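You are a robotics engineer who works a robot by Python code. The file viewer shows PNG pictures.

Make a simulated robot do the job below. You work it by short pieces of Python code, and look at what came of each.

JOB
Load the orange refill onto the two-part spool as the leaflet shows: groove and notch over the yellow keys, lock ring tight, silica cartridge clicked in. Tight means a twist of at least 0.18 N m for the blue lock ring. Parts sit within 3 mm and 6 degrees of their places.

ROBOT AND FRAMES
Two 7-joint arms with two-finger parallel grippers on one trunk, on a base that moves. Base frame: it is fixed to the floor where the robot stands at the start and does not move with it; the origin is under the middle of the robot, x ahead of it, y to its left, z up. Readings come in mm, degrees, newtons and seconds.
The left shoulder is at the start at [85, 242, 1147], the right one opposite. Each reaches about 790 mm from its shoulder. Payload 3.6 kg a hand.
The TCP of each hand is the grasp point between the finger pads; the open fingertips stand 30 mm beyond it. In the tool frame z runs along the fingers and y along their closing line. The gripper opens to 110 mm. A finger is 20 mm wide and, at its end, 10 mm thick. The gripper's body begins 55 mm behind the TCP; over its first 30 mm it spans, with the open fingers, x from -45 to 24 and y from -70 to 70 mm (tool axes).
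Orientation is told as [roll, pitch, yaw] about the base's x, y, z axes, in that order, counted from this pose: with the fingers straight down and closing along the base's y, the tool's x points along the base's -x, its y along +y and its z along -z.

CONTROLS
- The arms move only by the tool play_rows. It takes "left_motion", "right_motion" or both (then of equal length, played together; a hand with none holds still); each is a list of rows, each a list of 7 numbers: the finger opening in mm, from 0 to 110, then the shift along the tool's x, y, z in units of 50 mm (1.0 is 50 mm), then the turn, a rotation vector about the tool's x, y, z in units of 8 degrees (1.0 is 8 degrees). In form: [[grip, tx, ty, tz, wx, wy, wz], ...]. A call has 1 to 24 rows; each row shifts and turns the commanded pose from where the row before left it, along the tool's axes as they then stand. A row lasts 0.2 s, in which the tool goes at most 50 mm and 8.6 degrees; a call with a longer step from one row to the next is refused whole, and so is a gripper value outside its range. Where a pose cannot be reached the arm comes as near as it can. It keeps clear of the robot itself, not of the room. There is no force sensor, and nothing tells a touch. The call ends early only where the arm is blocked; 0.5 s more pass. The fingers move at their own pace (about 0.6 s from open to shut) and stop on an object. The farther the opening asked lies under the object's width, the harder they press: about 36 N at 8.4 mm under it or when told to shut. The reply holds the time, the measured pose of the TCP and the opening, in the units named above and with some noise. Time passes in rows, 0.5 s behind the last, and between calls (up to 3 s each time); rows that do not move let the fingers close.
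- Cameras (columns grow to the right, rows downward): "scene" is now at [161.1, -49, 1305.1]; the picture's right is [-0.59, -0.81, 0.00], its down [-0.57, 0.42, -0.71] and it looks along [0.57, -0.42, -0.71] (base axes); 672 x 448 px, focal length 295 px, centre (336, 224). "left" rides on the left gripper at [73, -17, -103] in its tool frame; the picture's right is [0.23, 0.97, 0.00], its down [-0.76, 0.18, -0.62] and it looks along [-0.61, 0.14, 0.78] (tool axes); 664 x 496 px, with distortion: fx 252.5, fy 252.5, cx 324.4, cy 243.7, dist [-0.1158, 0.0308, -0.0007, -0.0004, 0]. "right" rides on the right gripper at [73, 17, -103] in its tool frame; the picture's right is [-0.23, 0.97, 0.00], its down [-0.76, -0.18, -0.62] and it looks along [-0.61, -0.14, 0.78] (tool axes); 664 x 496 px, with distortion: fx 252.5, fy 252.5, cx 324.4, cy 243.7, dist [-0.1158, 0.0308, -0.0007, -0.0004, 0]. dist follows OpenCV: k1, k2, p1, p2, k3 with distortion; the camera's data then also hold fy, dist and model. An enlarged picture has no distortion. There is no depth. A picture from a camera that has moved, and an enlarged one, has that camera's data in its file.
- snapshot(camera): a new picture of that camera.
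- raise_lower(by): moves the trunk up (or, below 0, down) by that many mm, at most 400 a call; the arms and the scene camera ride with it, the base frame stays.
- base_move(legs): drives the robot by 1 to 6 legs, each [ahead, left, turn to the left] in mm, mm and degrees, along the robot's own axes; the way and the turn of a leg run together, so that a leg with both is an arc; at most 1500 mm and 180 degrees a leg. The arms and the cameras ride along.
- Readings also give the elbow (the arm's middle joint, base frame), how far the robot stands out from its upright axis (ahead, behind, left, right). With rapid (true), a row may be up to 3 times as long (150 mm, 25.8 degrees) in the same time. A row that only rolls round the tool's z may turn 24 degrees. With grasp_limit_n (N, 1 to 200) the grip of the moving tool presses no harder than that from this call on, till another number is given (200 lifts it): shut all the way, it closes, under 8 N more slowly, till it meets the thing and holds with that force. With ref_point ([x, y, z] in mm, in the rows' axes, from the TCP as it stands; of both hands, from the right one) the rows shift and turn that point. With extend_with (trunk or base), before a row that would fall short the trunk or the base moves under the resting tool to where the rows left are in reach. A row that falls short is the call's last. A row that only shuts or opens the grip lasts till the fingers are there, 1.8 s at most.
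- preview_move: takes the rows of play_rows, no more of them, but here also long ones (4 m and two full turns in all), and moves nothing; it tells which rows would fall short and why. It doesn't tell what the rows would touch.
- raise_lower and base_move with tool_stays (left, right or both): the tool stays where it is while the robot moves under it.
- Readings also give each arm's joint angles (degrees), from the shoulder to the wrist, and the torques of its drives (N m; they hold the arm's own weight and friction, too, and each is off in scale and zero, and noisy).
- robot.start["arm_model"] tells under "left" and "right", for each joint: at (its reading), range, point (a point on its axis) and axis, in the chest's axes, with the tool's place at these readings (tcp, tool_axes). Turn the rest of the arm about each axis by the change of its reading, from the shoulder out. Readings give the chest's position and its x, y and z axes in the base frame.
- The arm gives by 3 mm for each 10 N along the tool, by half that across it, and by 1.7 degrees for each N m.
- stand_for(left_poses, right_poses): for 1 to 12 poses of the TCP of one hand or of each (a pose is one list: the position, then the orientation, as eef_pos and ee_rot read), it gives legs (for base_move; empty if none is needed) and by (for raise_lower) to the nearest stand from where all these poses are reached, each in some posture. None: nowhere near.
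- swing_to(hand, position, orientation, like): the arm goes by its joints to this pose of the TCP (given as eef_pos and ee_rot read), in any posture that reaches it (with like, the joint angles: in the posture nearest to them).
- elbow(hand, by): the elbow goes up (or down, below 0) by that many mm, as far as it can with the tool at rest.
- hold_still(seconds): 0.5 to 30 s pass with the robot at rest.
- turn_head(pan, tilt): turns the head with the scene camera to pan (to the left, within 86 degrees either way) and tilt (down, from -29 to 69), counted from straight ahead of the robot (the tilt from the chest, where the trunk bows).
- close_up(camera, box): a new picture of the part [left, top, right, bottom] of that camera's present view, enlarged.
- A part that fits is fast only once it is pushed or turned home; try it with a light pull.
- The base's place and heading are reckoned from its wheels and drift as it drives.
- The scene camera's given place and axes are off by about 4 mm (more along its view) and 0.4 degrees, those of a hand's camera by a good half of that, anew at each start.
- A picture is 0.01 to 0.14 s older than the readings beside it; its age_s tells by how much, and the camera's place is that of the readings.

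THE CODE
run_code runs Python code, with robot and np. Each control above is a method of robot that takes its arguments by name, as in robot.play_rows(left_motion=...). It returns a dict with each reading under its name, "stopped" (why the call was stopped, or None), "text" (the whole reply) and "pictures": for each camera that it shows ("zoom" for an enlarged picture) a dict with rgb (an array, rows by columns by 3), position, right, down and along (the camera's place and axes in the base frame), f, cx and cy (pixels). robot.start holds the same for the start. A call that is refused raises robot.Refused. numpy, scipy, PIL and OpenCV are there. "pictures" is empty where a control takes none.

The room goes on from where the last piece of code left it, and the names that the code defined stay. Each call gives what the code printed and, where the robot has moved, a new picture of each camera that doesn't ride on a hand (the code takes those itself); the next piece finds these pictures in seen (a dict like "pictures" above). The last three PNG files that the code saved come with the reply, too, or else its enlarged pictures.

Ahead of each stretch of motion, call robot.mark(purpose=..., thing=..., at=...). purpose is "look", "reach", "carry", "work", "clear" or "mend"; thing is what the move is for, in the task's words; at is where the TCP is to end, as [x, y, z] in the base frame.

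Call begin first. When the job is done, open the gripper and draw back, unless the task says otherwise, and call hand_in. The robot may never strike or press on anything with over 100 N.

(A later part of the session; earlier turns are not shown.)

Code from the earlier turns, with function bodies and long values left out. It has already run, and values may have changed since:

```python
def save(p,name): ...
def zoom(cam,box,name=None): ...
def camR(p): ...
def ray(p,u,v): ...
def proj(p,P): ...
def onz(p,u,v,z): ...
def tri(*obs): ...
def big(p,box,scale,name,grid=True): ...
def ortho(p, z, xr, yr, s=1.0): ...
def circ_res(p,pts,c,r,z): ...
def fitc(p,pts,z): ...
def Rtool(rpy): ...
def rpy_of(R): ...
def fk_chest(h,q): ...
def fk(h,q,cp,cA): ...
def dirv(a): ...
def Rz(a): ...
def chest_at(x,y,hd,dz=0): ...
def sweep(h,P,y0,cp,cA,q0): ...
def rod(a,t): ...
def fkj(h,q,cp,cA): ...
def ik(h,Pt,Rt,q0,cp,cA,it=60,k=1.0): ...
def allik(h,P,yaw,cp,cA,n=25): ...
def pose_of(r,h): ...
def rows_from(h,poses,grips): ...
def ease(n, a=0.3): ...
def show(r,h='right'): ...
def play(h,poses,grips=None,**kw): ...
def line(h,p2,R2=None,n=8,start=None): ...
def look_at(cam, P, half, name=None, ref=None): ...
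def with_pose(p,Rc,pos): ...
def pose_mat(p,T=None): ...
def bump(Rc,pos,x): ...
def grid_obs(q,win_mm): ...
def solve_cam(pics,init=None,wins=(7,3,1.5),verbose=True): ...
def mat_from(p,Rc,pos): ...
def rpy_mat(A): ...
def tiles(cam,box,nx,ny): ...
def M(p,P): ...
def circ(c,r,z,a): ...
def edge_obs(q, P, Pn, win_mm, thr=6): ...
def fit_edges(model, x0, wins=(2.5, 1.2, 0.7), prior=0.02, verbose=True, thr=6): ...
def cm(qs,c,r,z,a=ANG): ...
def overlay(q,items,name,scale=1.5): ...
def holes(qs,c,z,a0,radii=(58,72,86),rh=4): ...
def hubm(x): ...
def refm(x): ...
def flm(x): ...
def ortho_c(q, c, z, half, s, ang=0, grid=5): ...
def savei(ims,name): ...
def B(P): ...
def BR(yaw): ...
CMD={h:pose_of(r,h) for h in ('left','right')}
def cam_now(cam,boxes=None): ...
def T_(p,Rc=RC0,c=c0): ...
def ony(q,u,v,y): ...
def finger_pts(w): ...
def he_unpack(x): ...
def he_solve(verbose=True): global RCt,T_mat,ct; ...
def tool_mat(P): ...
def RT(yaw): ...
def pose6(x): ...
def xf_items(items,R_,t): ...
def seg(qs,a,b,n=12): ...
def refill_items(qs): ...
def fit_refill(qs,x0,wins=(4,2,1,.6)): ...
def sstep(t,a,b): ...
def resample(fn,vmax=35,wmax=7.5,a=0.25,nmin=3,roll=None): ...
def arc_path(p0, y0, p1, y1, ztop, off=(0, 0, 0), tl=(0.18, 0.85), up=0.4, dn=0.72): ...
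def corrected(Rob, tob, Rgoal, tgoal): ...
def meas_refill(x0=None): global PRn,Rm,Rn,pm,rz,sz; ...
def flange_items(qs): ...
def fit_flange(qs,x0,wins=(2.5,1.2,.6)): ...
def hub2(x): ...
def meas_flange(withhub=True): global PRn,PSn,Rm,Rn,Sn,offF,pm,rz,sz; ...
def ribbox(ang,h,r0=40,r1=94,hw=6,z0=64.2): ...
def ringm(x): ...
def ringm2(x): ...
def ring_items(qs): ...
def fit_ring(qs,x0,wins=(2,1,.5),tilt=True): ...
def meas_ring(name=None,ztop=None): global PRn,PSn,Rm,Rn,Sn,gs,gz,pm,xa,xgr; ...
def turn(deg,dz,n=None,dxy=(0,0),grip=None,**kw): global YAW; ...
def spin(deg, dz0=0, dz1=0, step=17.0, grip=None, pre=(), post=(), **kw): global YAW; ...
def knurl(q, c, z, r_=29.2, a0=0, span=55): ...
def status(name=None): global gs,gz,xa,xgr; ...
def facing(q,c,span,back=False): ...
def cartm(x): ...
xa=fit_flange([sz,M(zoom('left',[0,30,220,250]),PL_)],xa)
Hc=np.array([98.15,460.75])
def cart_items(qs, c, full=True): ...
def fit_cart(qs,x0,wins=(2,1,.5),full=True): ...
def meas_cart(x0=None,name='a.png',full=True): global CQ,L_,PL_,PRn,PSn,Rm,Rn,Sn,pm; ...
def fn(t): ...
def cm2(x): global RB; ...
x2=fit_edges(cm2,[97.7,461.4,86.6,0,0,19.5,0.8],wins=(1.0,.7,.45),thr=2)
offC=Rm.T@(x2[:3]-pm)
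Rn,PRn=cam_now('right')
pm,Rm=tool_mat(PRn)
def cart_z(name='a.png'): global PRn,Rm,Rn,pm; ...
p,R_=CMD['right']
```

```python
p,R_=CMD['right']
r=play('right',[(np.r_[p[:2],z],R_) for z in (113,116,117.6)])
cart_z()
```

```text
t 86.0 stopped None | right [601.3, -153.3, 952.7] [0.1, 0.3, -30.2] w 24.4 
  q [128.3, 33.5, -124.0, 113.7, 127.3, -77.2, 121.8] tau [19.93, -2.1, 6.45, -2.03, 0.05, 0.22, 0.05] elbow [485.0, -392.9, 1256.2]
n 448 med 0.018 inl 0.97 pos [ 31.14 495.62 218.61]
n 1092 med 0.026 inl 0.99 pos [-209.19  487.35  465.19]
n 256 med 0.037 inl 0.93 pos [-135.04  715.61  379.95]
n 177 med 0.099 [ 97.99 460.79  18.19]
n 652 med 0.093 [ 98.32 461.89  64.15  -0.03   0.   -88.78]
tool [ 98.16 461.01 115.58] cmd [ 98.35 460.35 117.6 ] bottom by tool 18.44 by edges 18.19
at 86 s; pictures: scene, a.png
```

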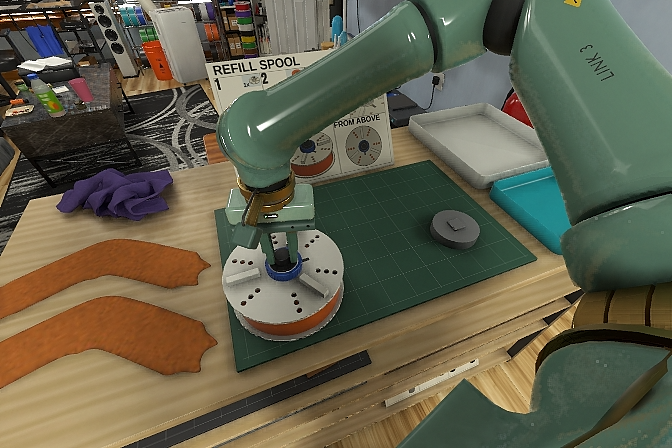

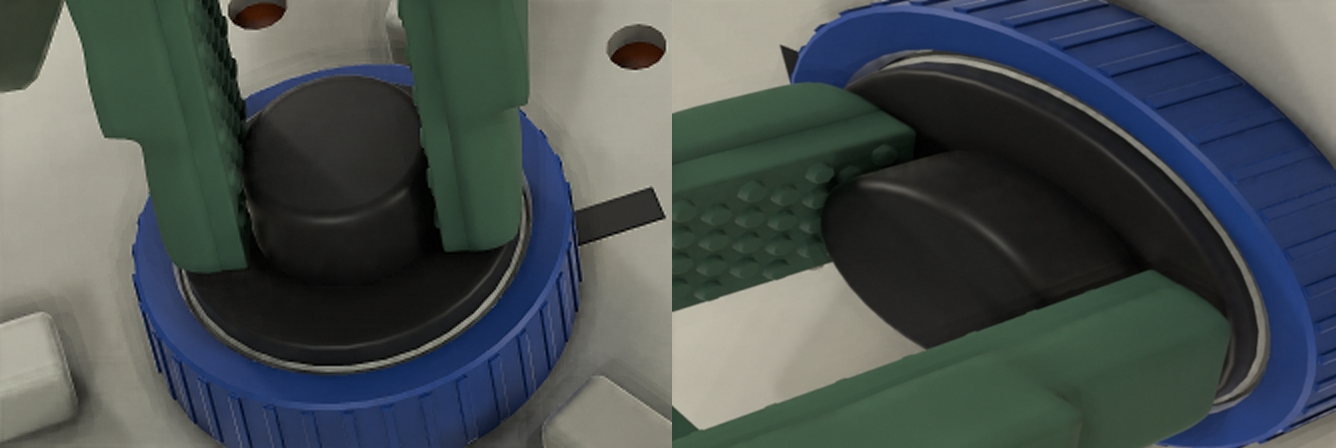

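```python
p0,R_=CMD['right']; pe=np.array([70,330,235.])
robot.mark(purpose='clear',thing='silica cartridge',at=B(pe).round(1).tolist())
def fn(t):
    s=sstep(t,0.2,1); return np.r_[p0[:2]+(pe-p0)[:2]*s,p0[2]+(pe[2]-p0[2])*sstep(t,0,0.8)],R_
P,tt=resample(fn,vmax=38,a=0.3)
r=play('right',[CMD['right']]+P,[48]+[48 if t<0.3 else 100 for t in tt])
Sn,PSn=cam_now('scene'); L_,PL_=cam_now('left'); Rn,PRn=cam_now('right')
fq=[M(look_at('scene',B([*Hc,50]),85,'a.png',Sn),PSn),M(look_at('left',B([*Hc,50]),105,'b.png',L_),PL_),M(look_at('right',B([*Hc,50]),110,'c.png',Rn),PRn)]
xa=fit_flange(fq,xa)
qs=[M(look_at('scene',B([*Hc,84]),30,None,Sn),PSn),M(look_at('left',B([*Hc,84]),36,None,L_),PL_),M(look_at('right',B([*Hc,84]),45,None,Rn),PRn)]
print('cartridge',fit_edges(lambda x:sum([cm([q],x[:2],12.57,x[2]+78.88,facing(q,Hc,80,True))+cm([q],x[:2],22.92,x[2]+61.71,facing(q,Hc,70)) for q in qs],[]),[*Hc,18.2],wins=(1,.7,.5),thr=2))
print('ring foot',fit_edges(lambda x:sum([cm([q],x[:2],29.4,x[2],facing(q,Hc,70))+cm([q],x[:2],29.38,x[2]+16,facing(q,Hc,80,True)) for q in qs],[]),[*Hc,64.1],wins=(1,.7,.5),thr=2))
```

```text
t 88.3 stopped None | right [540.0, -274.2, 1071.0] [0.3, 0.4, -30.2] w 100.3 
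  q [148.2, 60.9, -121.8, 125.1, 147.4, -105.2, 120.7] tau [11.5, -8.25, 4.91, -3.27, -0.03, -0.05, 0.02] elbow [361.8, -502.2, 1263.9]
n 1197 med 0.024 inl 0.99 pos [-210.34  486.83  467.34]
n 298 med 0.025 inl 0.99 pos [-135.36  715.57  380.07]
n 1093 med 0.038 inl 0.96 pos [  2.53 363.91 337.15]
n 1049 med 0.054 [ 98.41 461.87  64.02   0.02   0.01 -88.76]
n 287 med 0.084 [ 98.01 461.01  18.44]
cartridge [ 98.01 461.01  18.44]
n 230 med 0.119 [ 98.22 460.91  63.51]
ring foot [ 98.22 460.91  63.51]
at 88 s; pictures: scene, a.png, b.png, c.png
```

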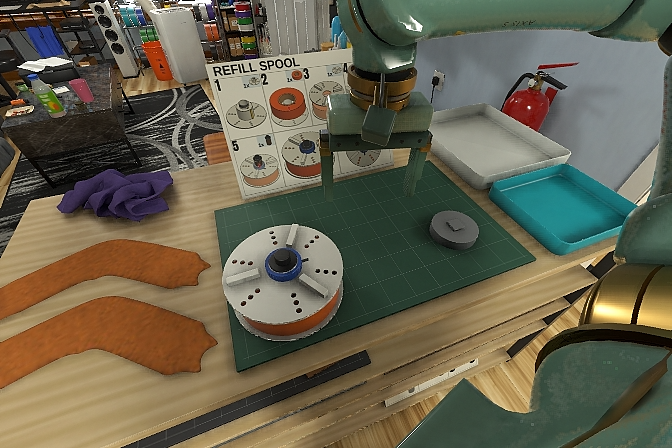

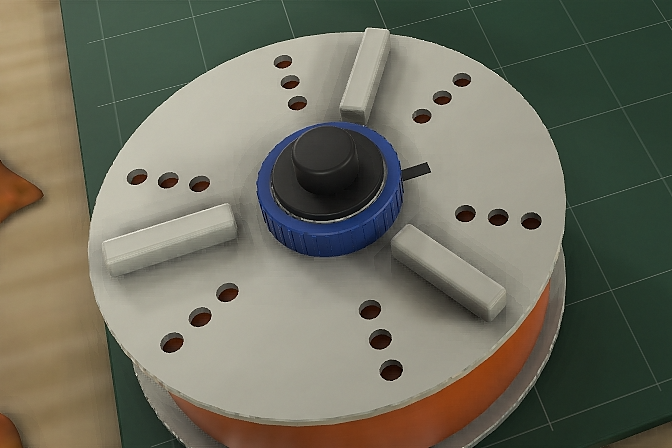

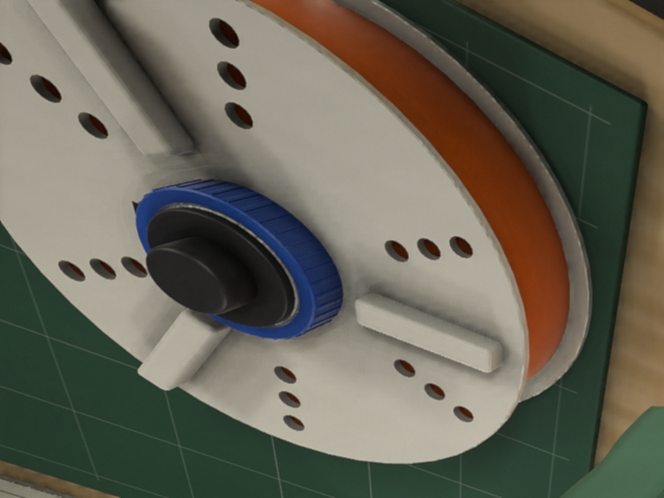

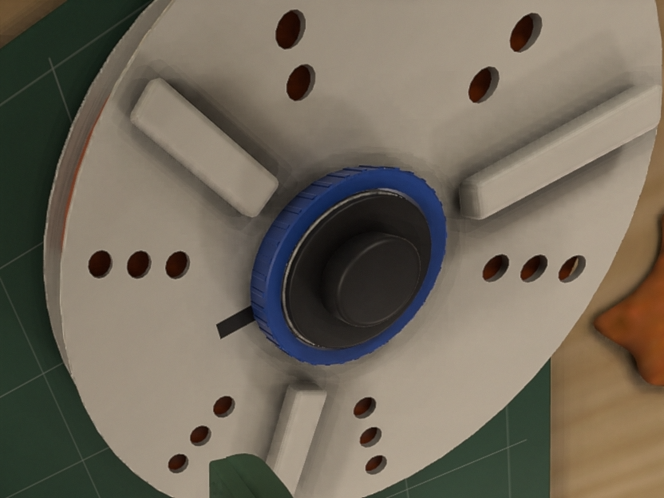

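Request:
hand_in()

```text
Handed in.
```

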